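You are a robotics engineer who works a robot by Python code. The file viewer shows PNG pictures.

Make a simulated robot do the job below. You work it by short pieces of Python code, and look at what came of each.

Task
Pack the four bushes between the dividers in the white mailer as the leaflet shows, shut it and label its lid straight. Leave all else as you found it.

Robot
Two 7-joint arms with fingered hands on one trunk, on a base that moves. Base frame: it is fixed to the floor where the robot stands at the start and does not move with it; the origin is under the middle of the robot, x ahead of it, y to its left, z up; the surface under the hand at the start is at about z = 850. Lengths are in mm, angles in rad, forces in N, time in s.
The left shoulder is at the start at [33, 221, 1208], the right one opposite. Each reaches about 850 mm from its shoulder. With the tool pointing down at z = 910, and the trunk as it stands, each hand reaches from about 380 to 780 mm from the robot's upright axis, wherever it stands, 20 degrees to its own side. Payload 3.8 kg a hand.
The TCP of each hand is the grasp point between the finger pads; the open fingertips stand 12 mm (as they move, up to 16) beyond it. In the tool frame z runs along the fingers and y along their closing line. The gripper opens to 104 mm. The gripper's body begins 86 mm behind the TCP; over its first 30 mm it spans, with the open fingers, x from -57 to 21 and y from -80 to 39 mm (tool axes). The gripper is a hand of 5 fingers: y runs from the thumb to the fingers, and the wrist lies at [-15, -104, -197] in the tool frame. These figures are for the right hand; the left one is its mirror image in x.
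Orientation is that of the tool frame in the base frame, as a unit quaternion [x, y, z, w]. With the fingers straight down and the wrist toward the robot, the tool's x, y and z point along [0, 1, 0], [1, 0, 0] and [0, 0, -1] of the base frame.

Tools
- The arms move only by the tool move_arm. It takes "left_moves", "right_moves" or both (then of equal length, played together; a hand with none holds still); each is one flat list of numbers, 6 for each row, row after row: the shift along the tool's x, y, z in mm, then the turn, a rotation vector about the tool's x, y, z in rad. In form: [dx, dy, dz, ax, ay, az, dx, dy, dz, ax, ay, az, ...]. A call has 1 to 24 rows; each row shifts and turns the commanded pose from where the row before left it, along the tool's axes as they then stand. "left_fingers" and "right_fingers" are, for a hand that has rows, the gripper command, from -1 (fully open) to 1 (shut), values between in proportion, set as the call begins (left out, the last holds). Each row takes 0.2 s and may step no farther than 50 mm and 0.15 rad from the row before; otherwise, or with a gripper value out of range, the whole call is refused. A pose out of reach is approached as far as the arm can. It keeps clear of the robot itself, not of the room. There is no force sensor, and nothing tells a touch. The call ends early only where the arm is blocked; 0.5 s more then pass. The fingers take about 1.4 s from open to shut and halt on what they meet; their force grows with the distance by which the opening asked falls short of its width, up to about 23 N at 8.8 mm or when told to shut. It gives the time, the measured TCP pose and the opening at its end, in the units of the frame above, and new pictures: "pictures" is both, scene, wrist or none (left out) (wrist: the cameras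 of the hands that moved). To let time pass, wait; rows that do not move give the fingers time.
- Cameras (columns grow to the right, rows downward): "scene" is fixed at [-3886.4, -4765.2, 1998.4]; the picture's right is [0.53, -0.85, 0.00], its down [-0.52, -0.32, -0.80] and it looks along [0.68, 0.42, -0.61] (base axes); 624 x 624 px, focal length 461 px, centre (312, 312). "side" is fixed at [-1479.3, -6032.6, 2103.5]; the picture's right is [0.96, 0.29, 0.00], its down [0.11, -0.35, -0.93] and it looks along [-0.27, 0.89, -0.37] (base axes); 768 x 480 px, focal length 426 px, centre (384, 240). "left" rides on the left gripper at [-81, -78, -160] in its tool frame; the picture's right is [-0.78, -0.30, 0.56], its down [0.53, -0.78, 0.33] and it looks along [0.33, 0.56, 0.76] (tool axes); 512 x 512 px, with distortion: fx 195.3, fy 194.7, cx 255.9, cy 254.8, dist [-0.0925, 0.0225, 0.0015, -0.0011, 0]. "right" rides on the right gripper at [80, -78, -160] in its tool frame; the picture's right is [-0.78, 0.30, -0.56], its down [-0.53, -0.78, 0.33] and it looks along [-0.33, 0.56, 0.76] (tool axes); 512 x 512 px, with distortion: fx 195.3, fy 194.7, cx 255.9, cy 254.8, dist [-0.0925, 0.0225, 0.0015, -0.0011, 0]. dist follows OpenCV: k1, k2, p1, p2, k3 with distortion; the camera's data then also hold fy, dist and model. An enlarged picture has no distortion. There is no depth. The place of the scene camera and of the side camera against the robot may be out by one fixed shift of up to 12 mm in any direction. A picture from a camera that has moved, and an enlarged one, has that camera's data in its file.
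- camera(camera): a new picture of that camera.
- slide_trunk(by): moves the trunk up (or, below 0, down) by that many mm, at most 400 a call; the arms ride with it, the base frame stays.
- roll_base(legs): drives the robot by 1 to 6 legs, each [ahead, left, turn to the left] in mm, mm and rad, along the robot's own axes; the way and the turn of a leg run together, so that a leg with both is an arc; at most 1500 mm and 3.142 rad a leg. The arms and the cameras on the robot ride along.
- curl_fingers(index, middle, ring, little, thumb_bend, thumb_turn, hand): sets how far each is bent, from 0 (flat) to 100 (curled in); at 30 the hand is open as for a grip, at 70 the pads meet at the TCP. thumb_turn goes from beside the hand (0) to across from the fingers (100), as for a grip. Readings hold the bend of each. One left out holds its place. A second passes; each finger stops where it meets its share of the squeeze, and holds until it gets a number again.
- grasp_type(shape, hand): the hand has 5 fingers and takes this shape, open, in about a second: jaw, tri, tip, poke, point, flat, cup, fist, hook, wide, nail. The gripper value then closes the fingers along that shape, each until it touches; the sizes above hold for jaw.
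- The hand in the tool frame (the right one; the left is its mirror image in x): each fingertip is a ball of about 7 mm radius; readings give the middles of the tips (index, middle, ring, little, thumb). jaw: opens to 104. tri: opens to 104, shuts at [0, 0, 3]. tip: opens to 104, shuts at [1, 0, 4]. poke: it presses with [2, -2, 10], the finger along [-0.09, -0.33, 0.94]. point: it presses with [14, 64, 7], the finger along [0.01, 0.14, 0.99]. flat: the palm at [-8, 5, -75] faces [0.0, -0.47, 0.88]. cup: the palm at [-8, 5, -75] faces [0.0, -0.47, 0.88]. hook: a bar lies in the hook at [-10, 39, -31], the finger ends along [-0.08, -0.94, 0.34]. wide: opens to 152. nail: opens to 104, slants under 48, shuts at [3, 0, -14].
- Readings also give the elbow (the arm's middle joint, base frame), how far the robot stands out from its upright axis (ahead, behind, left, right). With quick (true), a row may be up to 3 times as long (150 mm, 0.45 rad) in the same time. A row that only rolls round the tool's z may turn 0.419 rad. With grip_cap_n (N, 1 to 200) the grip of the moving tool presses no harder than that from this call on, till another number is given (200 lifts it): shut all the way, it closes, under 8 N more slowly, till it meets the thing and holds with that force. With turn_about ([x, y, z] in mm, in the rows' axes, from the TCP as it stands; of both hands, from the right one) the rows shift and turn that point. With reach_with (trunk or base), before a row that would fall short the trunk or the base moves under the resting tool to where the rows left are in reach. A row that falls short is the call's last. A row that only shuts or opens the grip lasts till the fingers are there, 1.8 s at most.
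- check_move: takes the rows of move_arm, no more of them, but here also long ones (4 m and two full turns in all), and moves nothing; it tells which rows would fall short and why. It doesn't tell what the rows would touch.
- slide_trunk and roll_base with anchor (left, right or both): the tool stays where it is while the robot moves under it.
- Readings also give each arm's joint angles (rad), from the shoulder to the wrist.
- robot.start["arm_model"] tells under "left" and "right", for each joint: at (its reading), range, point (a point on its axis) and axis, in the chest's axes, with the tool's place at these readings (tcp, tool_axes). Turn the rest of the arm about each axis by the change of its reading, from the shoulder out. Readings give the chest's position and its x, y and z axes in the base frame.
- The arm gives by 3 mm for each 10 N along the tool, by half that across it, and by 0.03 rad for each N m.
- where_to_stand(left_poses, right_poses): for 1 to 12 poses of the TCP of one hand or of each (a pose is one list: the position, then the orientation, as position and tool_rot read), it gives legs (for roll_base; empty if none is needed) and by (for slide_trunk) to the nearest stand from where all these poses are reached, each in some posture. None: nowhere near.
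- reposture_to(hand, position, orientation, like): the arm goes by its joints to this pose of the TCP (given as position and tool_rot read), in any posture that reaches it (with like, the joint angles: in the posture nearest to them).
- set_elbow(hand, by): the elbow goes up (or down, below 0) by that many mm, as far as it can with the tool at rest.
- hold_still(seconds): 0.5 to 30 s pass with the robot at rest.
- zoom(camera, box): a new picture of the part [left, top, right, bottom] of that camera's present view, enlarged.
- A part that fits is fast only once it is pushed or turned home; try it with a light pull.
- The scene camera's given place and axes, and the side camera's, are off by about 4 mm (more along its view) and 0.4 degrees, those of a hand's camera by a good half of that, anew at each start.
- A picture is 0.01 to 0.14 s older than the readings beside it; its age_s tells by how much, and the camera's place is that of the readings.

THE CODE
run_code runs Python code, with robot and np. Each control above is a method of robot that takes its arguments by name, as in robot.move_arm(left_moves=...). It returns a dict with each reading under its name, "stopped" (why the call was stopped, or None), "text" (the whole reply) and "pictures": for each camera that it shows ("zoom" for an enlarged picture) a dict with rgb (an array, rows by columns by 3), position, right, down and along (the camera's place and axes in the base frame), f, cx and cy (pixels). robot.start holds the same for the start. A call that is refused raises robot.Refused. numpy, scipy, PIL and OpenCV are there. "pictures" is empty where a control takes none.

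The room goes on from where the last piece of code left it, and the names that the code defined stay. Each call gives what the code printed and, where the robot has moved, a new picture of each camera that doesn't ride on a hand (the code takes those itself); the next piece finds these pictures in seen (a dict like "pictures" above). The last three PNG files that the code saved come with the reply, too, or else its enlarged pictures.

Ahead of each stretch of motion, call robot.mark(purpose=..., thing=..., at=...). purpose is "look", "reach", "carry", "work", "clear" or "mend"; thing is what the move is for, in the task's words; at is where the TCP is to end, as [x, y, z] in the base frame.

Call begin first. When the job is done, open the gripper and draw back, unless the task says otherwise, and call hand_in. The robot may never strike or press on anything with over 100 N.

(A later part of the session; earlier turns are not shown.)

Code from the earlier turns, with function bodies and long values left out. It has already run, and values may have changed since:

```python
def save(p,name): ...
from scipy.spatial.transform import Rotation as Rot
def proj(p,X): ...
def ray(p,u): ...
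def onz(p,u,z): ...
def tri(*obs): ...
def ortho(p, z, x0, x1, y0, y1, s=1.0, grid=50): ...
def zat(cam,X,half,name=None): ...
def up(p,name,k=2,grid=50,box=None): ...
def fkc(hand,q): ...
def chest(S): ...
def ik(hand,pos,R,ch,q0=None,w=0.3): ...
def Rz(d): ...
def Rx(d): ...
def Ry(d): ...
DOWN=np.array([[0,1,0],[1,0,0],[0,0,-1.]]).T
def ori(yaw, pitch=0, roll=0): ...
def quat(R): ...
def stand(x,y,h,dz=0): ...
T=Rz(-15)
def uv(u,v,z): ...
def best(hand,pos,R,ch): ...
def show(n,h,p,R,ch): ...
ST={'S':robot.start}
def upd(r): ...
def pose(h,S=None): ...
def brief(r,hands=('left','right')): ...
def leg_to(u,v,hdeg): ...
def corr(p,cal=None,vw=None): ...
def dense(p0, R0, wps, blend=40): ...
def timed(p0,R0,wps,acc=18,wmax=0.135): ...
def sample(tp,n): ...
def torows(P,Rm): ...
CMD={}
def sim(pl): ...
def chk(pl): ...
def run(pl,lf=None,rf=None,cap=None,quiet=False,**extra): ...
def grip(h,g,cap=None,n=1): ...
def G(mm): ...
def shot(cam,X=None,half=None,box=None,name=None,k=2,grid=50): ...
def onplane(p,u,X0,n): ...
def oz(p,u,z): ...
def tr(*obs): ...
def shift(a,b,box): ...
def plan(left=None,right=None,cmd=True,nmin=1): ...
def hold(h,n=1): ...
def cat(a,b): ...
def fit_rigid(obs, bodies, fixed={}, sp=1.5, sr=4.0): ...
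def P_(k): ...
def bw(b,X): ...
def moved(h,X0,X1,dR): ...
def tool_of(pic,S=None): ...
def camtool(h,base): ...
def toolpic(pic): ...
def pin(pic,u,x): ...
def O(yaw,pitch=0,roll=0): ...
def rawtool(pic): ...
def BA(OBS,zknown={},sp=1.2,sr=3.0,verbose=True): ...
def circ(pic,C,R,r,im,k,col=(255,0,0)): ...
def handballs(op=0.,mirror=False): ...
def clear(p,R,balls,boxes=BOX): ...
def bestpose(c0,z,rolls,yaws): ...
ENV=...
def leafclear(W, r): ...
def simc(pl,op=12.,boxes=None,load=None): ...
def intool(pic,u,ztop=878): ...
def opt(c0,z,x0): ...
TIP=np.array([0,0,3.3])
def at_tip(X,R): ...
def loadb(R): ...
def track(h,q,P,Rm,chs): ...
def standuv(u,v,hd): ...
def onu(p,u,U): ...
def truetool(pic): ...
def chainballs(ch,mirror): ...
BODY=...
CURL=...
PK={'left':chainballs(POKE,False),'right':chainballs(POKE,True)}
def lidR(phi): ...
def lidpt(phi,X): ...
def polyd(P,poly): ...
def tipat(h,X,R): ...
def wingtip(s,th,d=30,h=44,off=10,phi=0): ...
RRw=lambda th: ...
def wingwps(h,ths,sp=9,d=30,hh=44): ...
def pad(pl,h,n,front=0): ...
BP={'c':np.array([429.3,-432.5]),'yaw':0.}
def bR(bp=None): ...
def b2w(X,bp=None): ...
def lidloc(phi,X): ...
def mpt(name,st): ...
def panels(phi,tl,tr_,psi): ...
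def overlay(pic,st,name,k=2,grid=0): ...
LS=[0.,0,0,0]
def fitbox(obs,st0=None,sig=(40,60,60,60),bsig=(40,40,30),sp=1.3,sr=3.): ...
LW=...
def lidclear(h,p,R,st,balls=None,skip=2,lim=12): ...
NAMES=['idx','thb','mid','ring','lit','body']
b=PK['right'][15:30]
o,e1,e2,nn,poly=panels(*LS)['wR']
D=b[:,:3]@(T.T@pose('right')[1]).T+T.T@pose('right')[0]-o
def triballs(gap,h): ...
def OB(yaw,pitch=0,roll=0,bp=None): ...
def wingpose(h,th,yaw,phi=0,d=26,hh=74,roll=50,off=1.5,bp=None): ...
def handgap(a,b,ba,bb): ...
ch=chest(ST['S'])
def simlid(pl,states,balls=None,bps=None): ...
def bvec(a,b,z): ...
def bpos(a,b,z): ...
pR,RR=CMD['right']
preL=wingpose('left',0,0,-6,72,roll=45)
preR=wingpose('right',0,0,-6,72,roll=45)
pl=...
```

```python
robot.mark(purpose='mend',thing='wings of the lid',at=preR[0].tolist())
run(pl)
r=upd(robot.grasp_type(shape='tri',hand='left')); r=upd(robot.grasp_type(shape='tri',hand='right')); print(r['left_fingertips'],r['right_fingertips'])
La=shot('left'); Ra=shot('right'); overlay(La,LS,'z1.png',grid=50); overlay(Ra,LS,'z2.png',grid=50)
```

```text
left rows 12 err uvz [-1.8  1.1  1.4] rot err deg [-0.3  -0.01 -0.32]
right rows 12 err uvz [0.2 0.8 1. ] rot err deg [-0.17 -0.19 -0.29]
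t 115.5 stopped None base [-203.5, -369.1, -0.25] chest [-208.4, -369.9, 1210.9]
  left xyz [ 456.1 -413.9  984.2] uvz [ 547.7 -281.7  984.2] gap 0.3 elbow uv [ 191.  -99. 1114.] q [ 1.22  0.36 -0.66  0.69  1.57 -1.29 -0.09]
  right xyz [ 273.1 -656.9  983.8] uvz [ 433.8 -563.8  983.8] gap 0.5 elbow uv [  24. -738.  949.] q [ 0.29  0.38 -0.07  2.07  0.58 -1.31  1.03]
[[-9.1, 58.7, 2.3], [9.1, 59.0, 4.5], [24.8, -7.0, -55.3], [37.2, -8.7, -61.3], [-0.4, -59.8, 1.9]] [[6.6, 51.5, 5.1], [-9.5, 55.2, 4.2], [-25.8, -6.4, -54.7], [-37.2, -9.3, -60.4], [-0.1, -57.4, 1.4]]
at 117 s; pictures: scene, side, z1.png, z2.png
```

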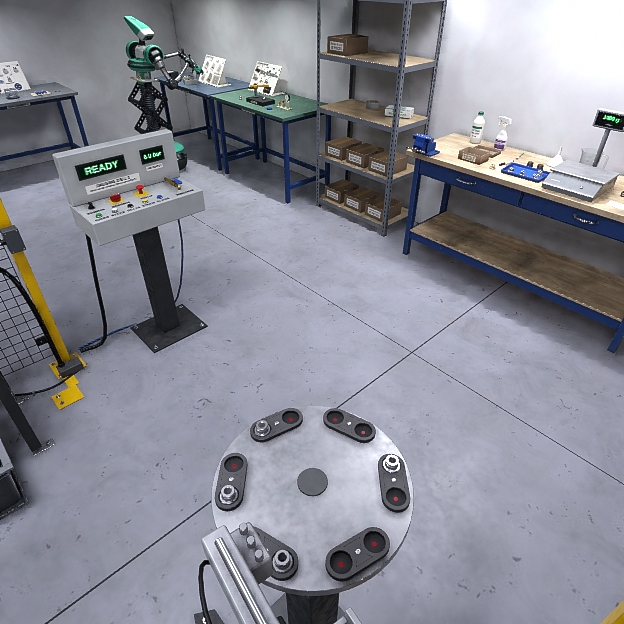

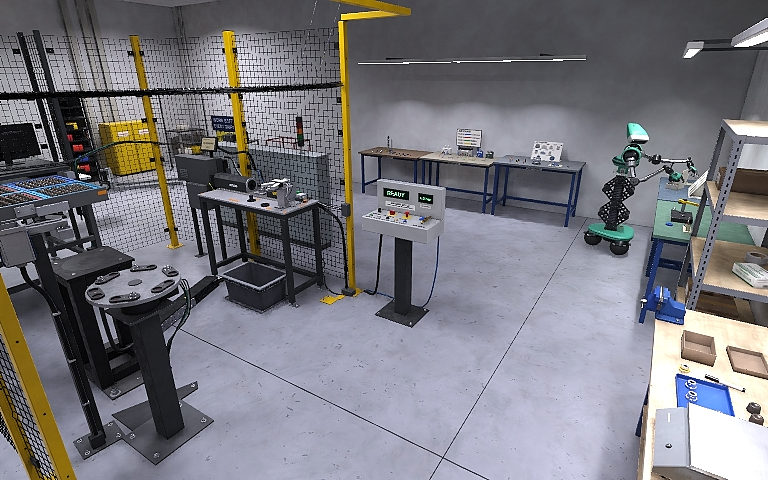

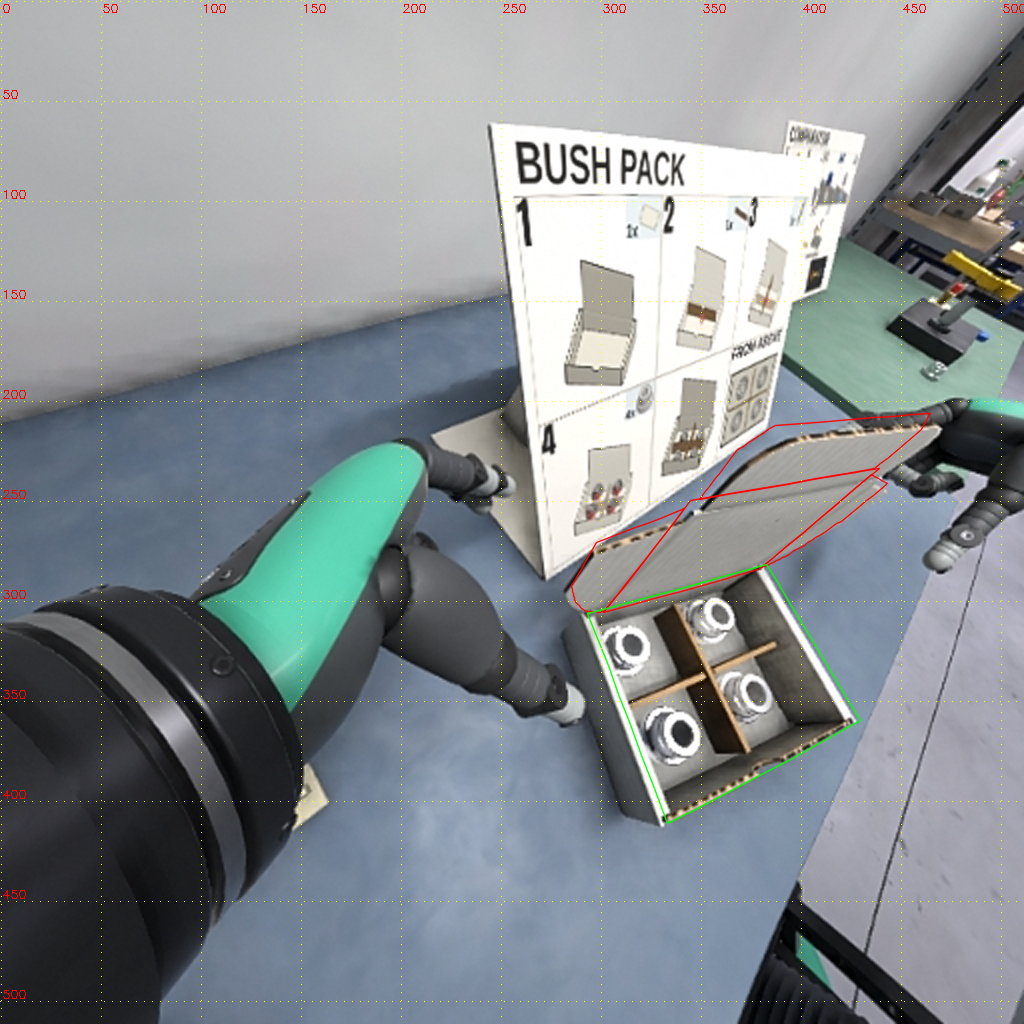

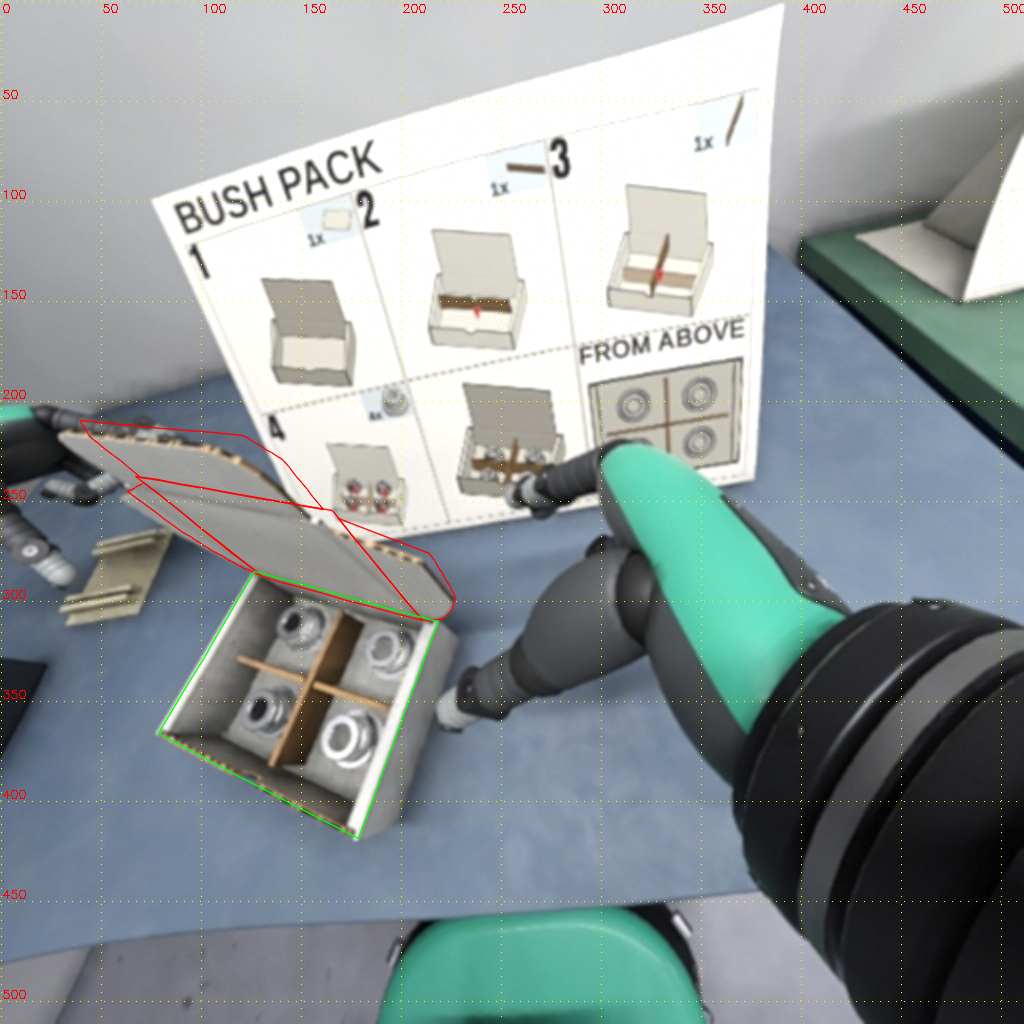

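```python
obs=[(La,(293,307),'oBL'),(La,(383,283),'oBR'),(La,(427,360),'oFR'),(La,(332,412),'oFL'),(La,(348,256.5),('lid',78,124)),(La,(298,275.5),('wL',43,102)),
(Ra,(128,286),'oBL'),(Ra,(218,310),'oBR'),(Ra,(179,419),'oFR'),(Ra,(80,366),'oFL'),(Ra,(159,260.5),('lid',-78,124)),(Ra,(211,281),('wR',43,102))]
fitbox(obs,sig=(20,10,10,3))
BP0={'c':np.array([429.3,-425.]),'yaw':0.}; BP1=dict(BP); ph=LS[0]
tb={h:triballs(24,h) for h in('left','right')}; t0={h:triballs(2,h) for h in('left','right')}
gp={h:wingpose(h,0,0,ph,26,roll=45) for h in('left','right')}
pl=plan(left=[gp['left']+(10,)],right=[gp['right']+(10,)]); simlid(pl,LS,tb)
ch=chest(ST['S'])
for h in('left','right'):
    q=np.array(ST['S'][h+'_joint angles'])
    for th,yaw in[(0,0),(20,28),(45,52),(60,62),(75,62)]:
        keep=dict(BP); BP.update(BP0); p,R=wingpose(h,th,yaw,0,26,roll=45); q,e,el=ik(h,p,R,ch,q)
        print(h,th,lidclear(h,p,R,(0,th,th,0),t0[h]),round(e,1),q.round(2),(T.T@el).round(0),handgap(wingpose('left',th,yaw,0,26,roll=45),wingpose('right',th,yaw,0,26,roll=45),t0['left'],t0['right'])); BP.update(keep)
```

```text
res [0.4 1.  1.6 0.1 0.2 0.3 1.  0.3 0.5 0.8 1.2 0.2]
box [ 424.9 -395.   -22.3] phi,wL,wR,flap [-3.1 -2.1 -0.6  0. ] [[0.0, -0.4, -0.5, -0.1, 0.4, -0.7], [-0.0, 0.0, -0.1, 0.1, -1.9, 1.3]]
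left rows 5 ik err 0.0 margin 0.73 j 4 elbow low [ 174.  -86. 1080.] end [ 174.  -86. 1080.] [ 1.08  0.41 -0.66  1.    1.54 -1.19  0.07]
right rows 5 ik err 0.0 margin 0.44 j 4 elbow low [  37. -717.  945.] end [  37. -717.  945.] [ 0.34  0.32 -0.19  2.05  0.44 -1.27  1.08]
left near: {'wL': (9.1, 'mid0', 5)}
right near: {'wR': (9.0, 'thb0', 3)}
hand gap 181.2
left 0 {'wL': (-1.0, 'thb0')} 0.0 [ 0.71  0.56 -0.5   1.64  1.06 -0.99  0.72] [ 100.  -43. 1017.] 181.2
left 20 {'wL': (-1.6, 'mid0')} 0.0 [ 0.51  0.42 -0.44  1.93  0.32 -1.16  1.35] [ 67. -82. 971.] 184.0
left 45 {'wL': (-1.5, 'mid0')} 0.0 [ 0.48  0.24 -0.55  1.98 -0.21 -1.45  1.74] [  66. -135.  953.] 99.6
left 60 {'wL': (-1.0, 'thb0')} 0.0 [ 0.5   0.15 -0.62  1.93 -0.4  -1.58  1.86] [  72. -161.  952.] 53.9
left 75 {'wL': (-2.3, 'idx0')} 0.0 [ 0.5   0.14 -0.63  1.93 -0.41 -1.59  1.87] [  72. -165.  951.] 41.6
right 0 {'wR': (-1.0, 'thb0')} 0.0 [ 0.56  0.33 -0.12  1.65  0.9  -1.24  0.5 ] [  92. -721.  975.] 181.2
right 20 {'wR': (-1.6, 'mid0')} 0.0 [ 0.37  0.15 -0.13  1.96  0.26 -1.24  1.  ] [  47. -671.  939.] 184.0
right 45 {'wR': (-1.5, 'mid0')} 0.0 [ 0.31 -0.01 -0.28  2.03 -0.34 -1.35  1.4 ] [  30. -619.  930.] 99.6
right 60 {'wR': (-1.0, 'thb0')} 0.0 [ 0.31 -0.08 -0.35  2.   -0.57 -1.43  1.56] [  30. -596.  932.] 53.9
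right 75 {'wR': (-2.3, 'idx0')} 0.0 [ 0.31 -0.09 -0.36  2.   -0.58 -1.43  1.57] [  28. -594.  932.] 41.6
at 117 s; pictures: none, as the robot has not moved
```

```python
robot.mark(purpose='mend',thing='mailer, by the wings of its lid',at=gp['right'][0].tolist())
pl=plan(left=[gp['left']+(9,)],right=[gp['right']+(9,)],nmin=6)
run(pl,lf=G(26),rf=G(26),quiet=True)
def grip2(gl,gr,cap=None):
    kw=dict(left_moves=[0.]*6,right_moves=[0.]*6,left_fingers=gl,right_fingers=gr)
    if cap: kw['grip_cap_n']=cap
    r=upd(robot.move_arm(**kw))
    for h in('left','right'): print(h,'gap',r[h+'_finger_gap'],r[h+'_bend'],[r[h+'_fingertips'][i] for i in(0,1,4)])
grip2(1,1,cap=14)
La=shot('left',box=[200,180,480,460]); Ra=shot('right',box=[40,180,320,460]); overlay(La,LS,'z1.png'); overlay(Ra,LS,'z2.png')
```

```text
left rows 6 err uvz [-1.8 -0.2 -0.7] rot err deg [ 0.01  0.15 -0.05]
right rows 6 err uvz [ 0.5 -0.   1.3] rot err deg [ 0.06  0.19 -0.2 ]
left gap 0.0 [70.0, 70.0, 100.0, 100.0, 70.0, 100.0] [[-8.9, 5.8, 4.2], [9.3, 4.3, 3.7], [-0.4, -6.7, 3.1]]
right gap 0.0 [70.0, 70.0, 100.0, 100.0, 71.0, 100.0] [[8.4, 5.5, 4.8], [-7.7, 6.7, 4.2], [-0.4, -6.4, 3.8]]
at 122 s; pictures: scene, side, z1.png, z2.png
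```

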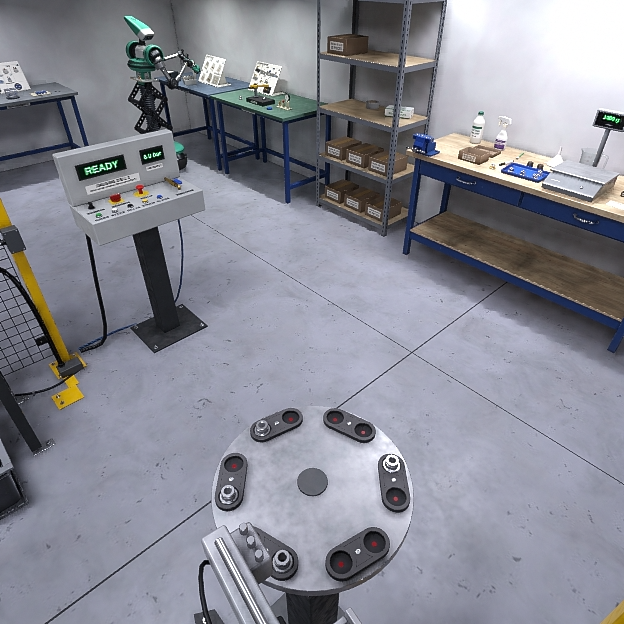

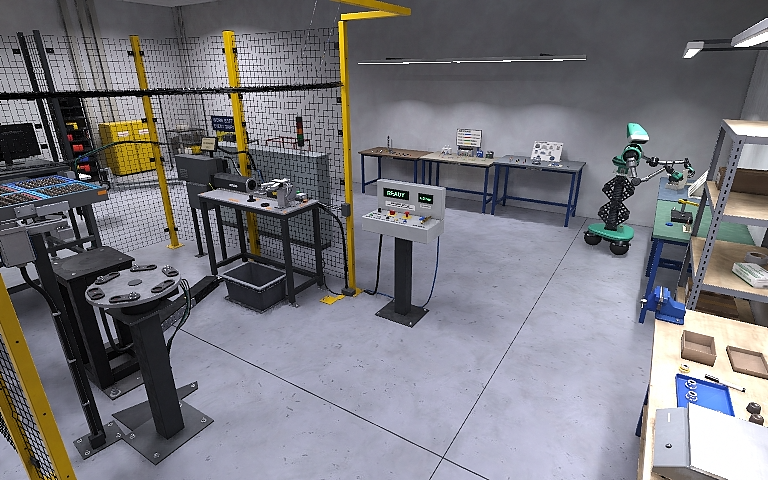

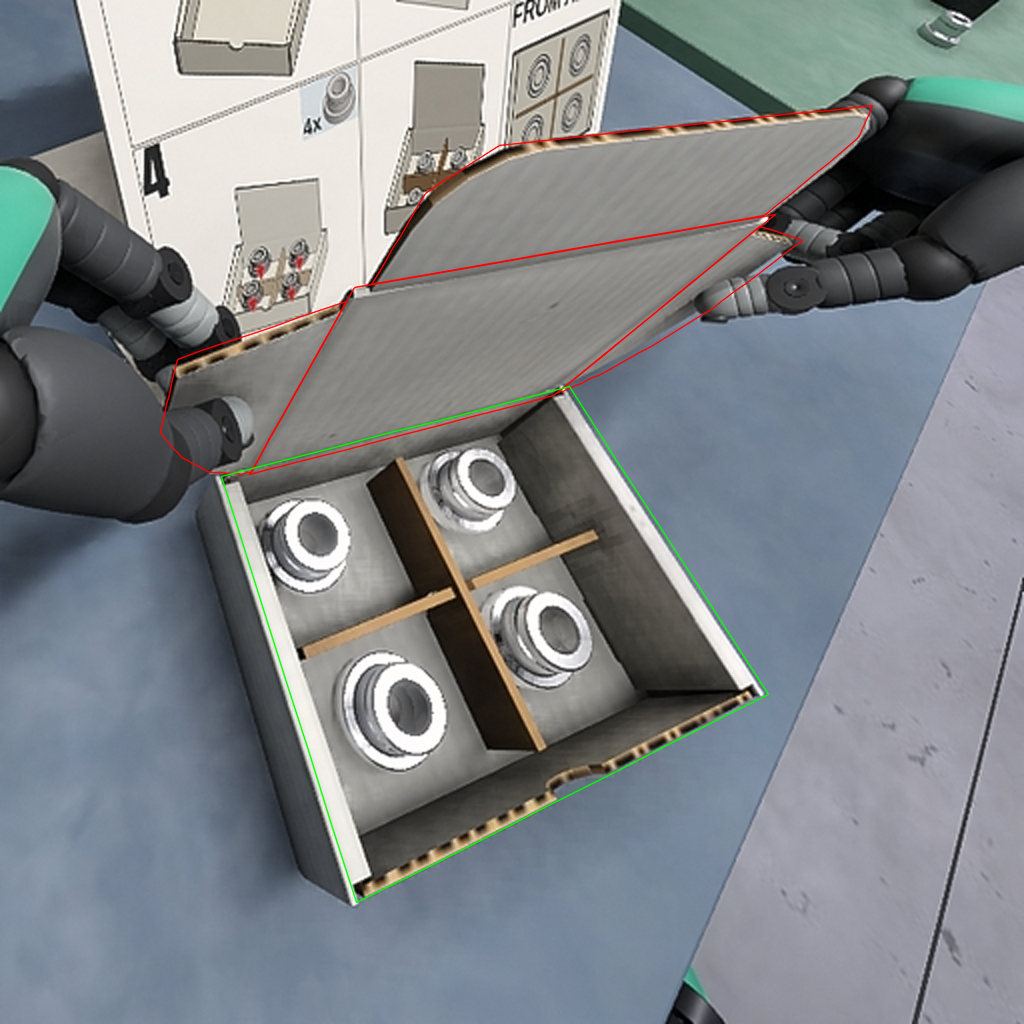

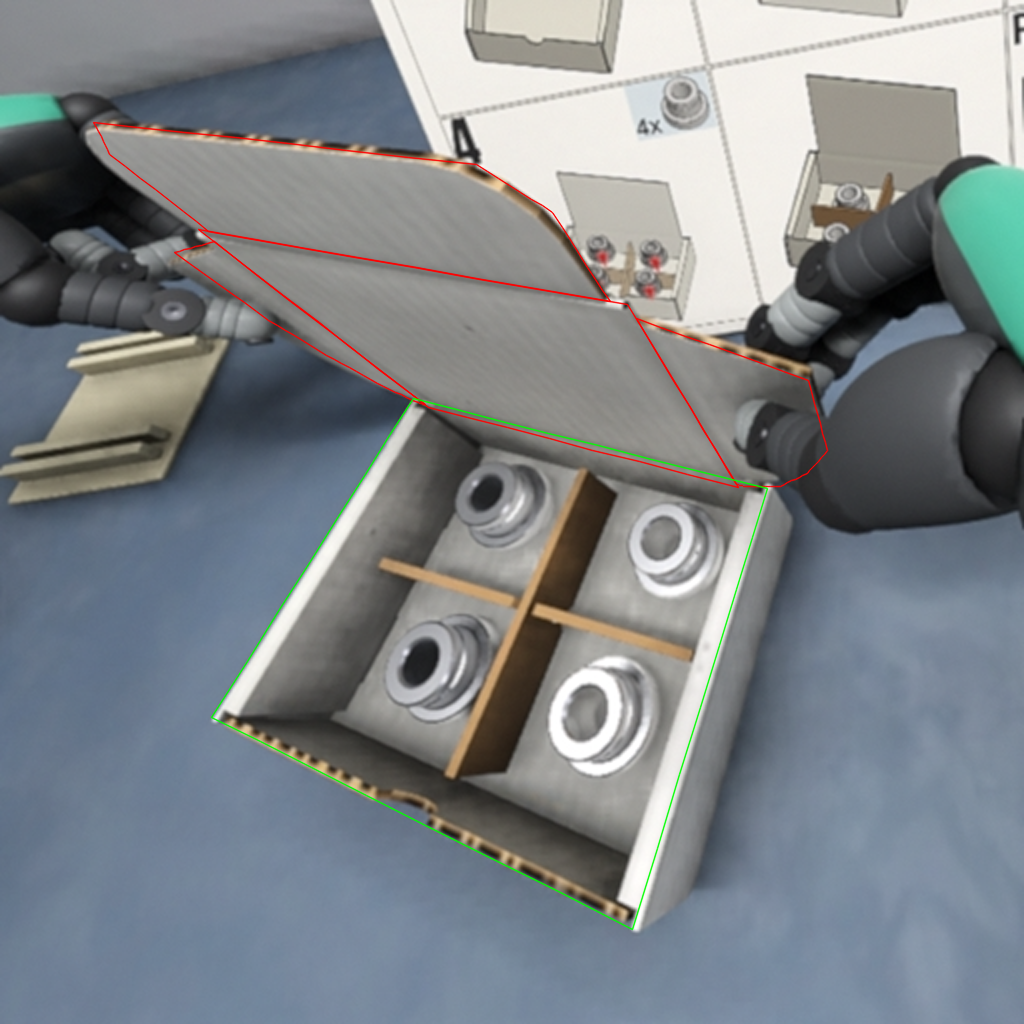

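```python
def ease(n): t=np.linspace(0,1,n+1); return t*t*(3-2*t)
def param(fs,n,e=None):
    out={}
    for h,f in fs.items():
        ps=[f(t) for t in (ease(n) if e is None else e)]; P=np.array([p for p,R in ps]); Rm=np.array([R for p,R in ps])
        # absorb any start offset smoothly
        dp=CMD[h][0]-P[0]; dr=Rot.from_matrix(CMD[h][1]@Rm[0].T).as_rotvec(); w=1-np.linspace(0,1,len(P))
        if np.linalg.norm(dp)>0.5: print(h,'start offset',dp.round(1))
        out[h]=(P+w[:,None]*dp,np.array([Rot.from_rotvec(dr*k).as_matrix()@R for k,R in zip(w,Rm)]))
    return out
def bpt(t): return {'c':BP1['c']*(1-t)+BP0['c']*t,'yaw':BP1['yaw']*(1-t)+BP0['yaw']*t}
pl=param({h:(lambda t,h=h:wingpose(h,0,0,ph,26,roll=45,bp=bpt(t))) for h in('left','right')},8); sim(pl)
run(pl); BP.update(BP0)
La=shot('left',box=[200,180,480,460]); Ra=shot('right',box=[40,180,320,460]); overlay(La,LS,'z1.png',grid=50); overlay(Ra,LS,'z2.png',grid=50)
```

```text
left rows 8 ik err 0.0 margin 0.83 j 2 elbow low [ 113.  -27. 1043.] end [ 113.  -27. 1043.] [ 0.82  0.64 -0.65  1.59  1.16 -0.95  0.78]
right rows 8 ik err 0.0 margin 0.48 j 4 elbow low [  39. -718.  946.] end [ 103. -729.  985.] [ 0.61  0.36 -0.16  1.6   0.93 -1.26  0.54]
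left rows 8 err uvz [-1.  -1.1 -0.6] rot err deg [ 0.1  -0.01  0.17]
right rows 8 err uvz [-0.6 -0.   0.5] rot err deg [0.14 0.03 0.02]
t 123.8 stopped None base [-203.5, -369.1, -0.25] chest [-208.3, -370.5, 1211.0]
  left xyz [ 397.  -437.4  982.5] uvz [ 496.7 -319.7  982.5] gap 0.0 elbow uv [ 112.  -21. 1050.] q [ 0.84  0.67 -0.69  1.59  1.18 -0.92  0.8 ]
  right xyz [ 342.6 -641.9  983.6] uvz [ 497.1 -531.4  983.6] gap 0.0 elbow uv [  99. -731.  987.] q [ 0.62  0.37 -0.18  1.6   0.94 -1.25  0.55]
at 124 s; pictures: scene, side, z1.png, z2.png
```

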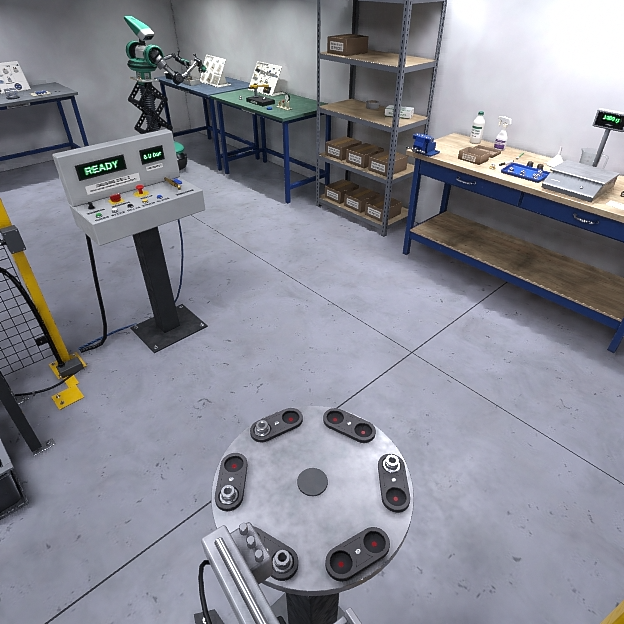

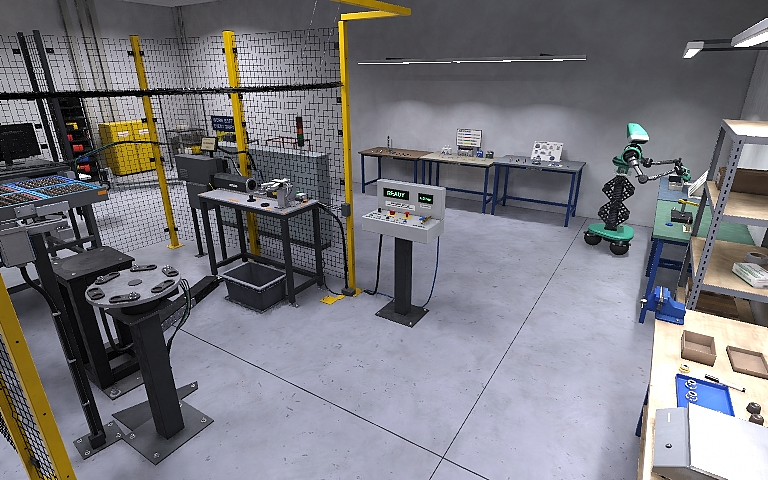

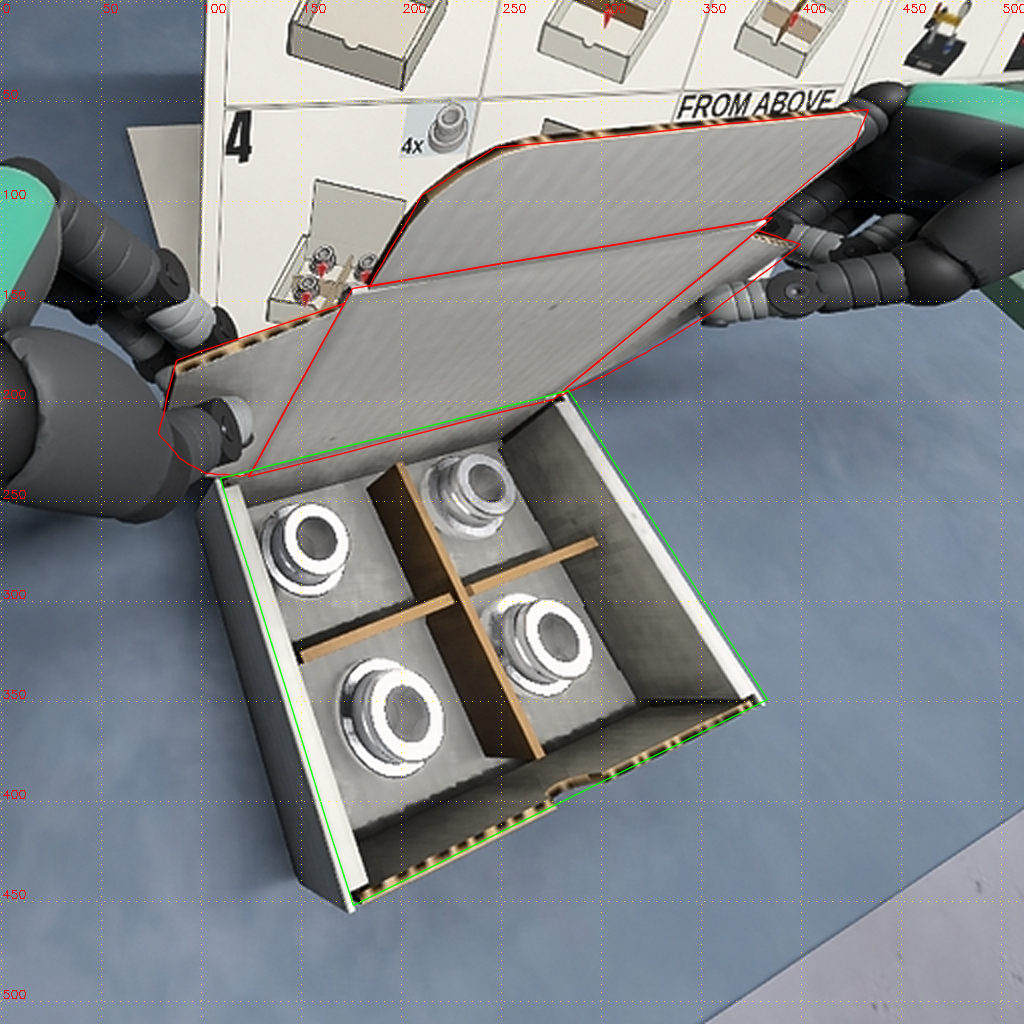

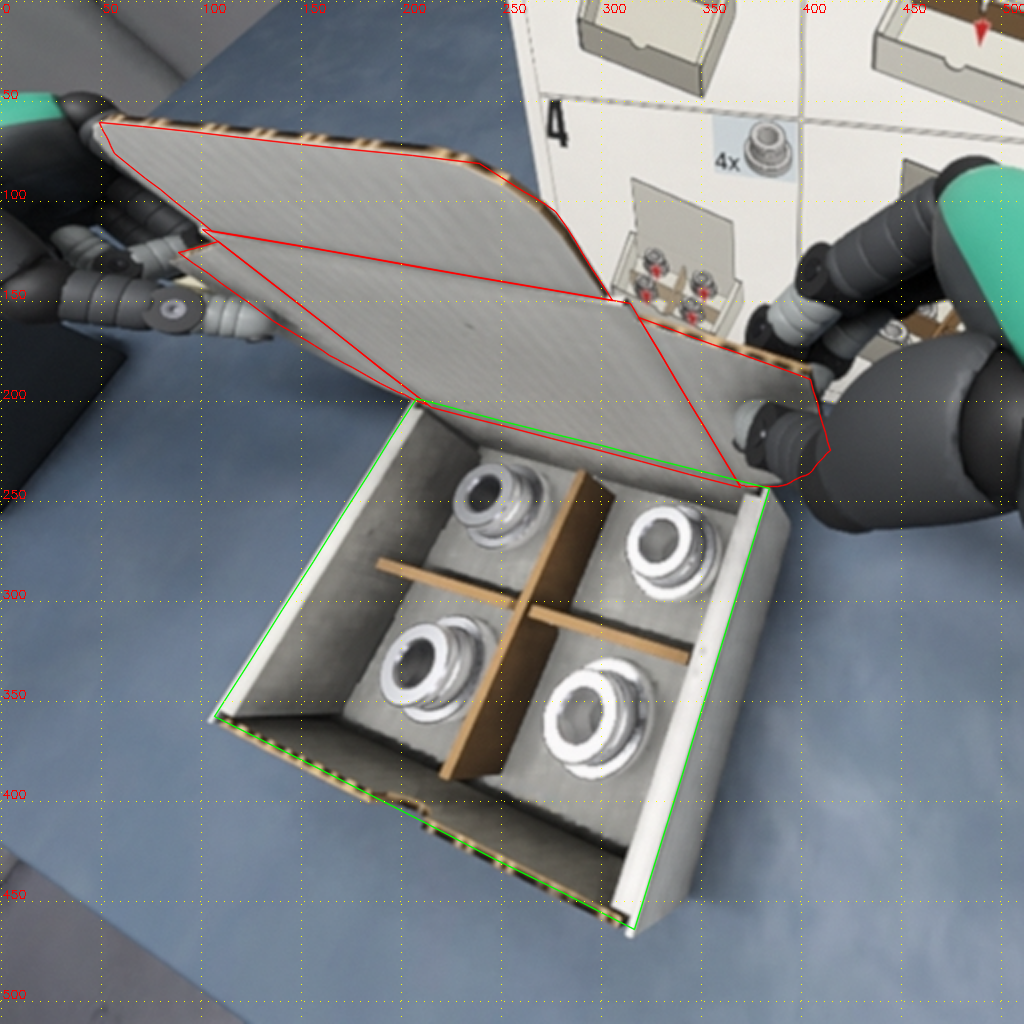

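```python
def f1(h,t):
    th=68*t; return wingpose(h,th,62*t+7*np.sin(np.pi*t),ph,26,roll=45)
pl=param({h:(lambda t,h=h:f1(h,t)) for h in('left','right')},14); print(max(np.linalg.norm(r[3:]) for r in torows(*pl['left'])))
simlid(pl,lambda t:(ph,68*t*t*(3-2*t),68*t*t*(3-2*t),0),t0)
robot.mark(purpose='work',thing='wings of the lid',at=pl['right'][0][-1].tolist())
r=run(pl)
for h in('left','right'): print(h,r[h+'_bend'],[r[h+'_fingertips'][i] for i in(0,1,4)])
LS[1]=LS[2]=68
La=shot('left'); Ra=shot('right'); overlay(La,LS,'z1.png',grid=50); overlay(Ra,LS,'z2.png',grid=50)
```

```text
0.12892998108636886
left rows 14 ik err 0.0 margin 0.32 j 6 elbow low [ 117. -112.  994.] end [ 117. -112.  994.] [ 0.73  0.34 -0.82  1.9  -0.13 -1.69  2.07]
right rows 14 ik err 0.0 margin 0.45 j 2 elbow low [  55. -651.  940.] end [  59. -631.  941.] [ 0.42  0.04 -0.43  1.97 -0.44 -1.56  1.66]
left near: {'wL': (-1.4, 'idx0', 14)}
right near: {'wR': (-1.4, 'idx0', 14)}
hand gap 47.6
left rows 14 err uvz [-2.6  1.5  1.3] rot err deg [-0.21 -0.49  0.1 ]
right rows 14 err uvz [ 0.1 -1.8 -0.2] rot err deg [-0.29 -0.01 -0.44]
t 127.1 stopped None base [-203.5, -369.1, -0.25] chest [-208.7, -370.6, 1210.9]
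  left xyz [ 365.8 -443.   985.9] uvz [ 468.  -333.2  985.9] gap 0.0 elbow uv [ 117. -103.  998.] q [ 0.75  0.37 -0.85  1.91 -0.1  -1.69  2.12]
  right xyz [ 320.9 -621.2  984.4] uvz [ 470.7 -517.   984.4] gap 0.3 elbow uv [  82. -683.  959.] q [ 0.52  0.23 -0.56  1.96 -0.29 -1.63  1.84]
left [70.0, 70.0, 100.0, 100.0, 70.0, 100.0] [[-7.6, 5.5, 4.2], [10.8, 7.2, 4.4], [1.3, -5.8, 2.1]]
right [70.0, 70.0, 100.0, 100.0, 70.0, 100.0] [[8.7, 7.6, 3.7], [-7.6, 7.1, 3.0], [1.3, -6.8, 1.5]]
at 127 s; pictures: scene, side, z1.png, z2.png
```

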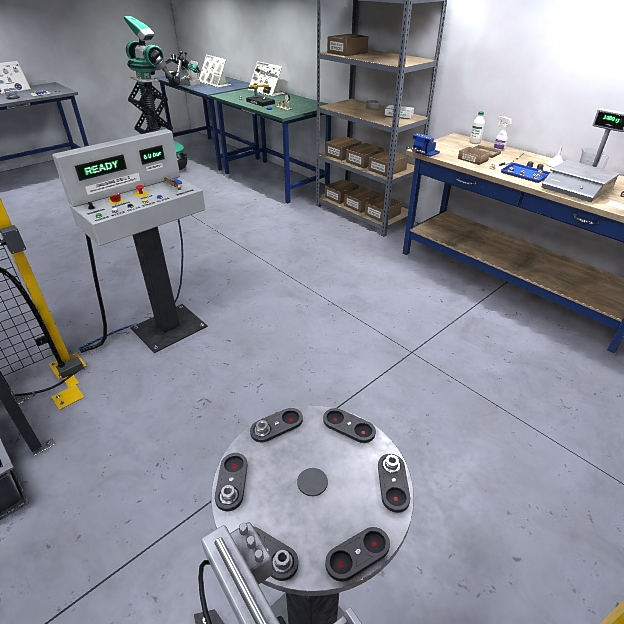

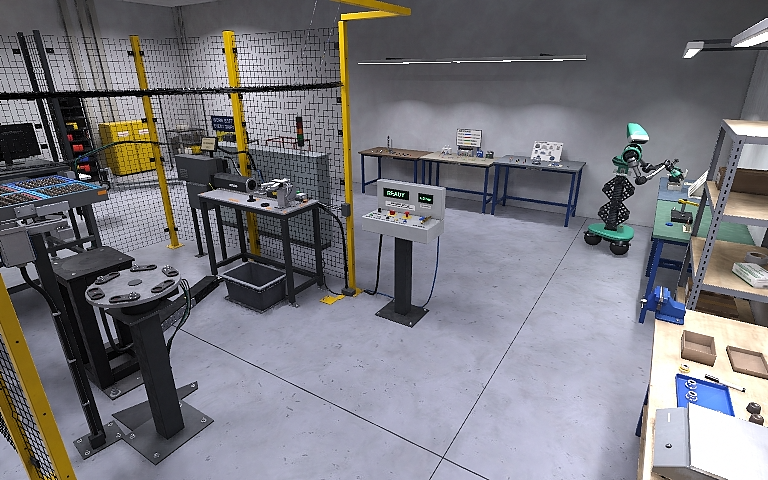

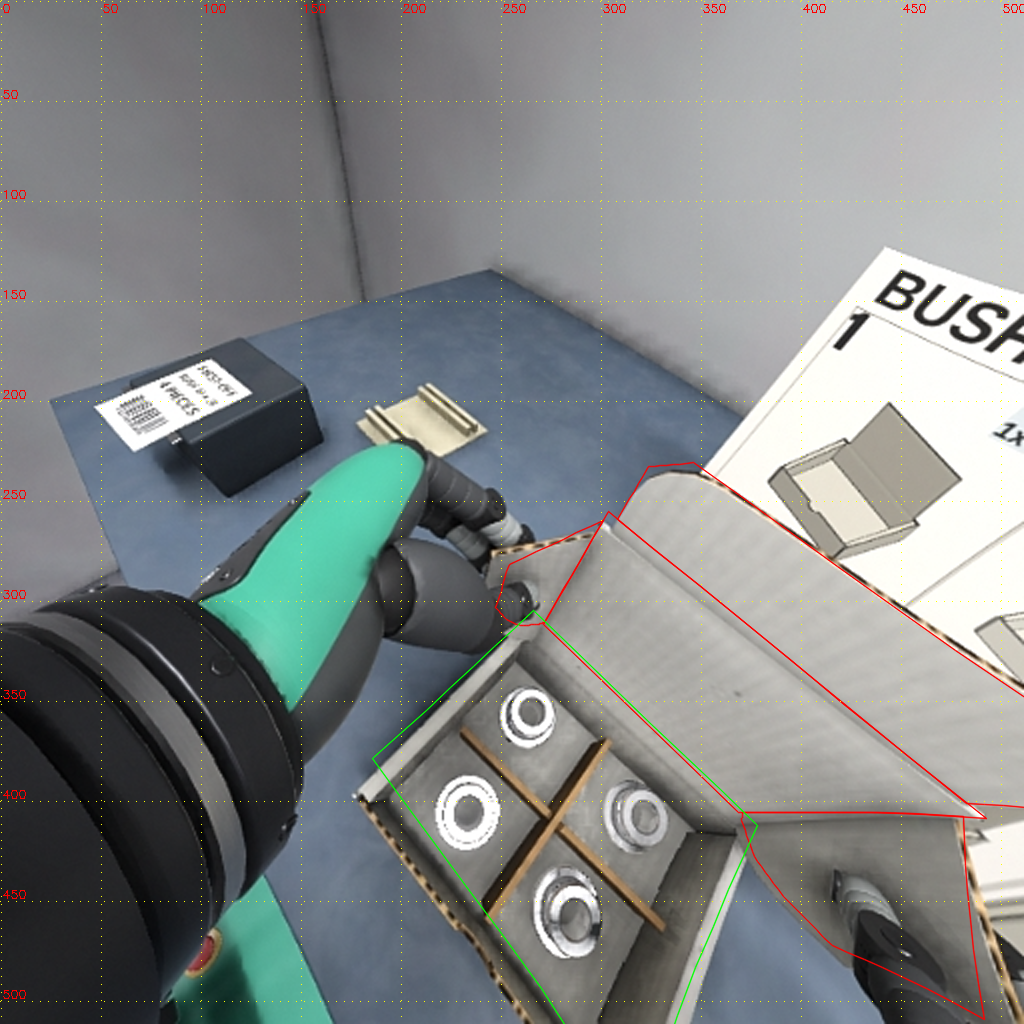

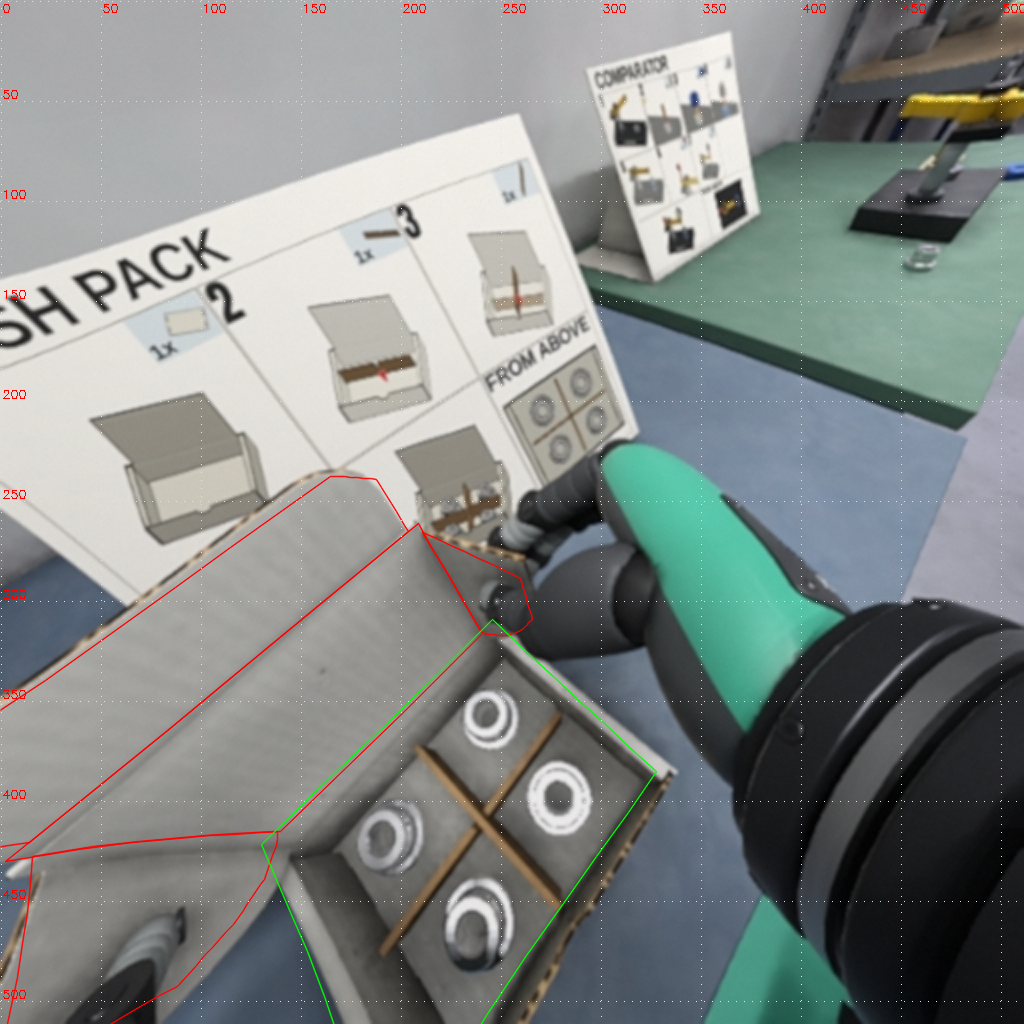

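```python
obs=[(La,(177,398),'oFL'),(La,(374,419),'oBR'),(La,(303,263),('lid',78,124)),(La,(491,408),('lid',-78,124)),(La,(246,277.5),('wL',43,102)),(La,(482,412),('wR',0,118)),
(Ra,(338,386),'oFR'),(Ra,(137,433),'oBL'),(Ra,(210,263),('lid',-78,124)),(Ra,(4,437),('lid',78,124)),(Ra,(262,279.5),('wR',43,102)),(Ra,(20,437),('wL',0,118))]
fitbox(obs,sig=(20,40,40,3))
La2=shot('left',box=[160,240,512,512]); Ra2=shot('right',box=[0,240,352,512]); overlay(La2,LS,'z1.png',grid=50); overlay(Ra2,LS,'z2.png',grid=50)
def tiploc(h,i):
    p,R=CMD[h]; X=T.T@(p+R@np.array(ST['S'][h+'_fingertips'][i])); o,e1,e2,nn,poly=panels(*LS)['wL' if h=='left' else 'wR']; D=X-o; return np.round([D@e1,D@e2,D@nn],1)
for h in('left','right'): print(h,[tiploc(h,i) for i in(0,1,4)])
Sc=shot('scene',uv(430,-430,960),14,name='z3.png',k=1.4,grid=0)
```

```text
res [0.8 1.5 2.  1.1 0.  1.2 0.3 0.9 1.5 0.7 0.7 0.5]
box [ 417.3 -429.6    2.5] phi,wL,wR,flap [-7.6 51.4 60.9 -0. ] [[-0.1, -1.0, -0.3, -0.1, 1.5, -0.3], [0.5, -0.2, 0.1, 0.1, 0.1, -0.9]]
left [array([13.8, 79.4,  8.1]), array([26. , 65.5,  8.7]), array([19.6, 73.6, -3.9])]
right [array([17. , 79.6,  5.3]), array([28.2, 67.7,  4.4]), array([22.6, 75. , -9.4])]
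at 127 s; pictures: z1.png, z2.png, z3.png
```

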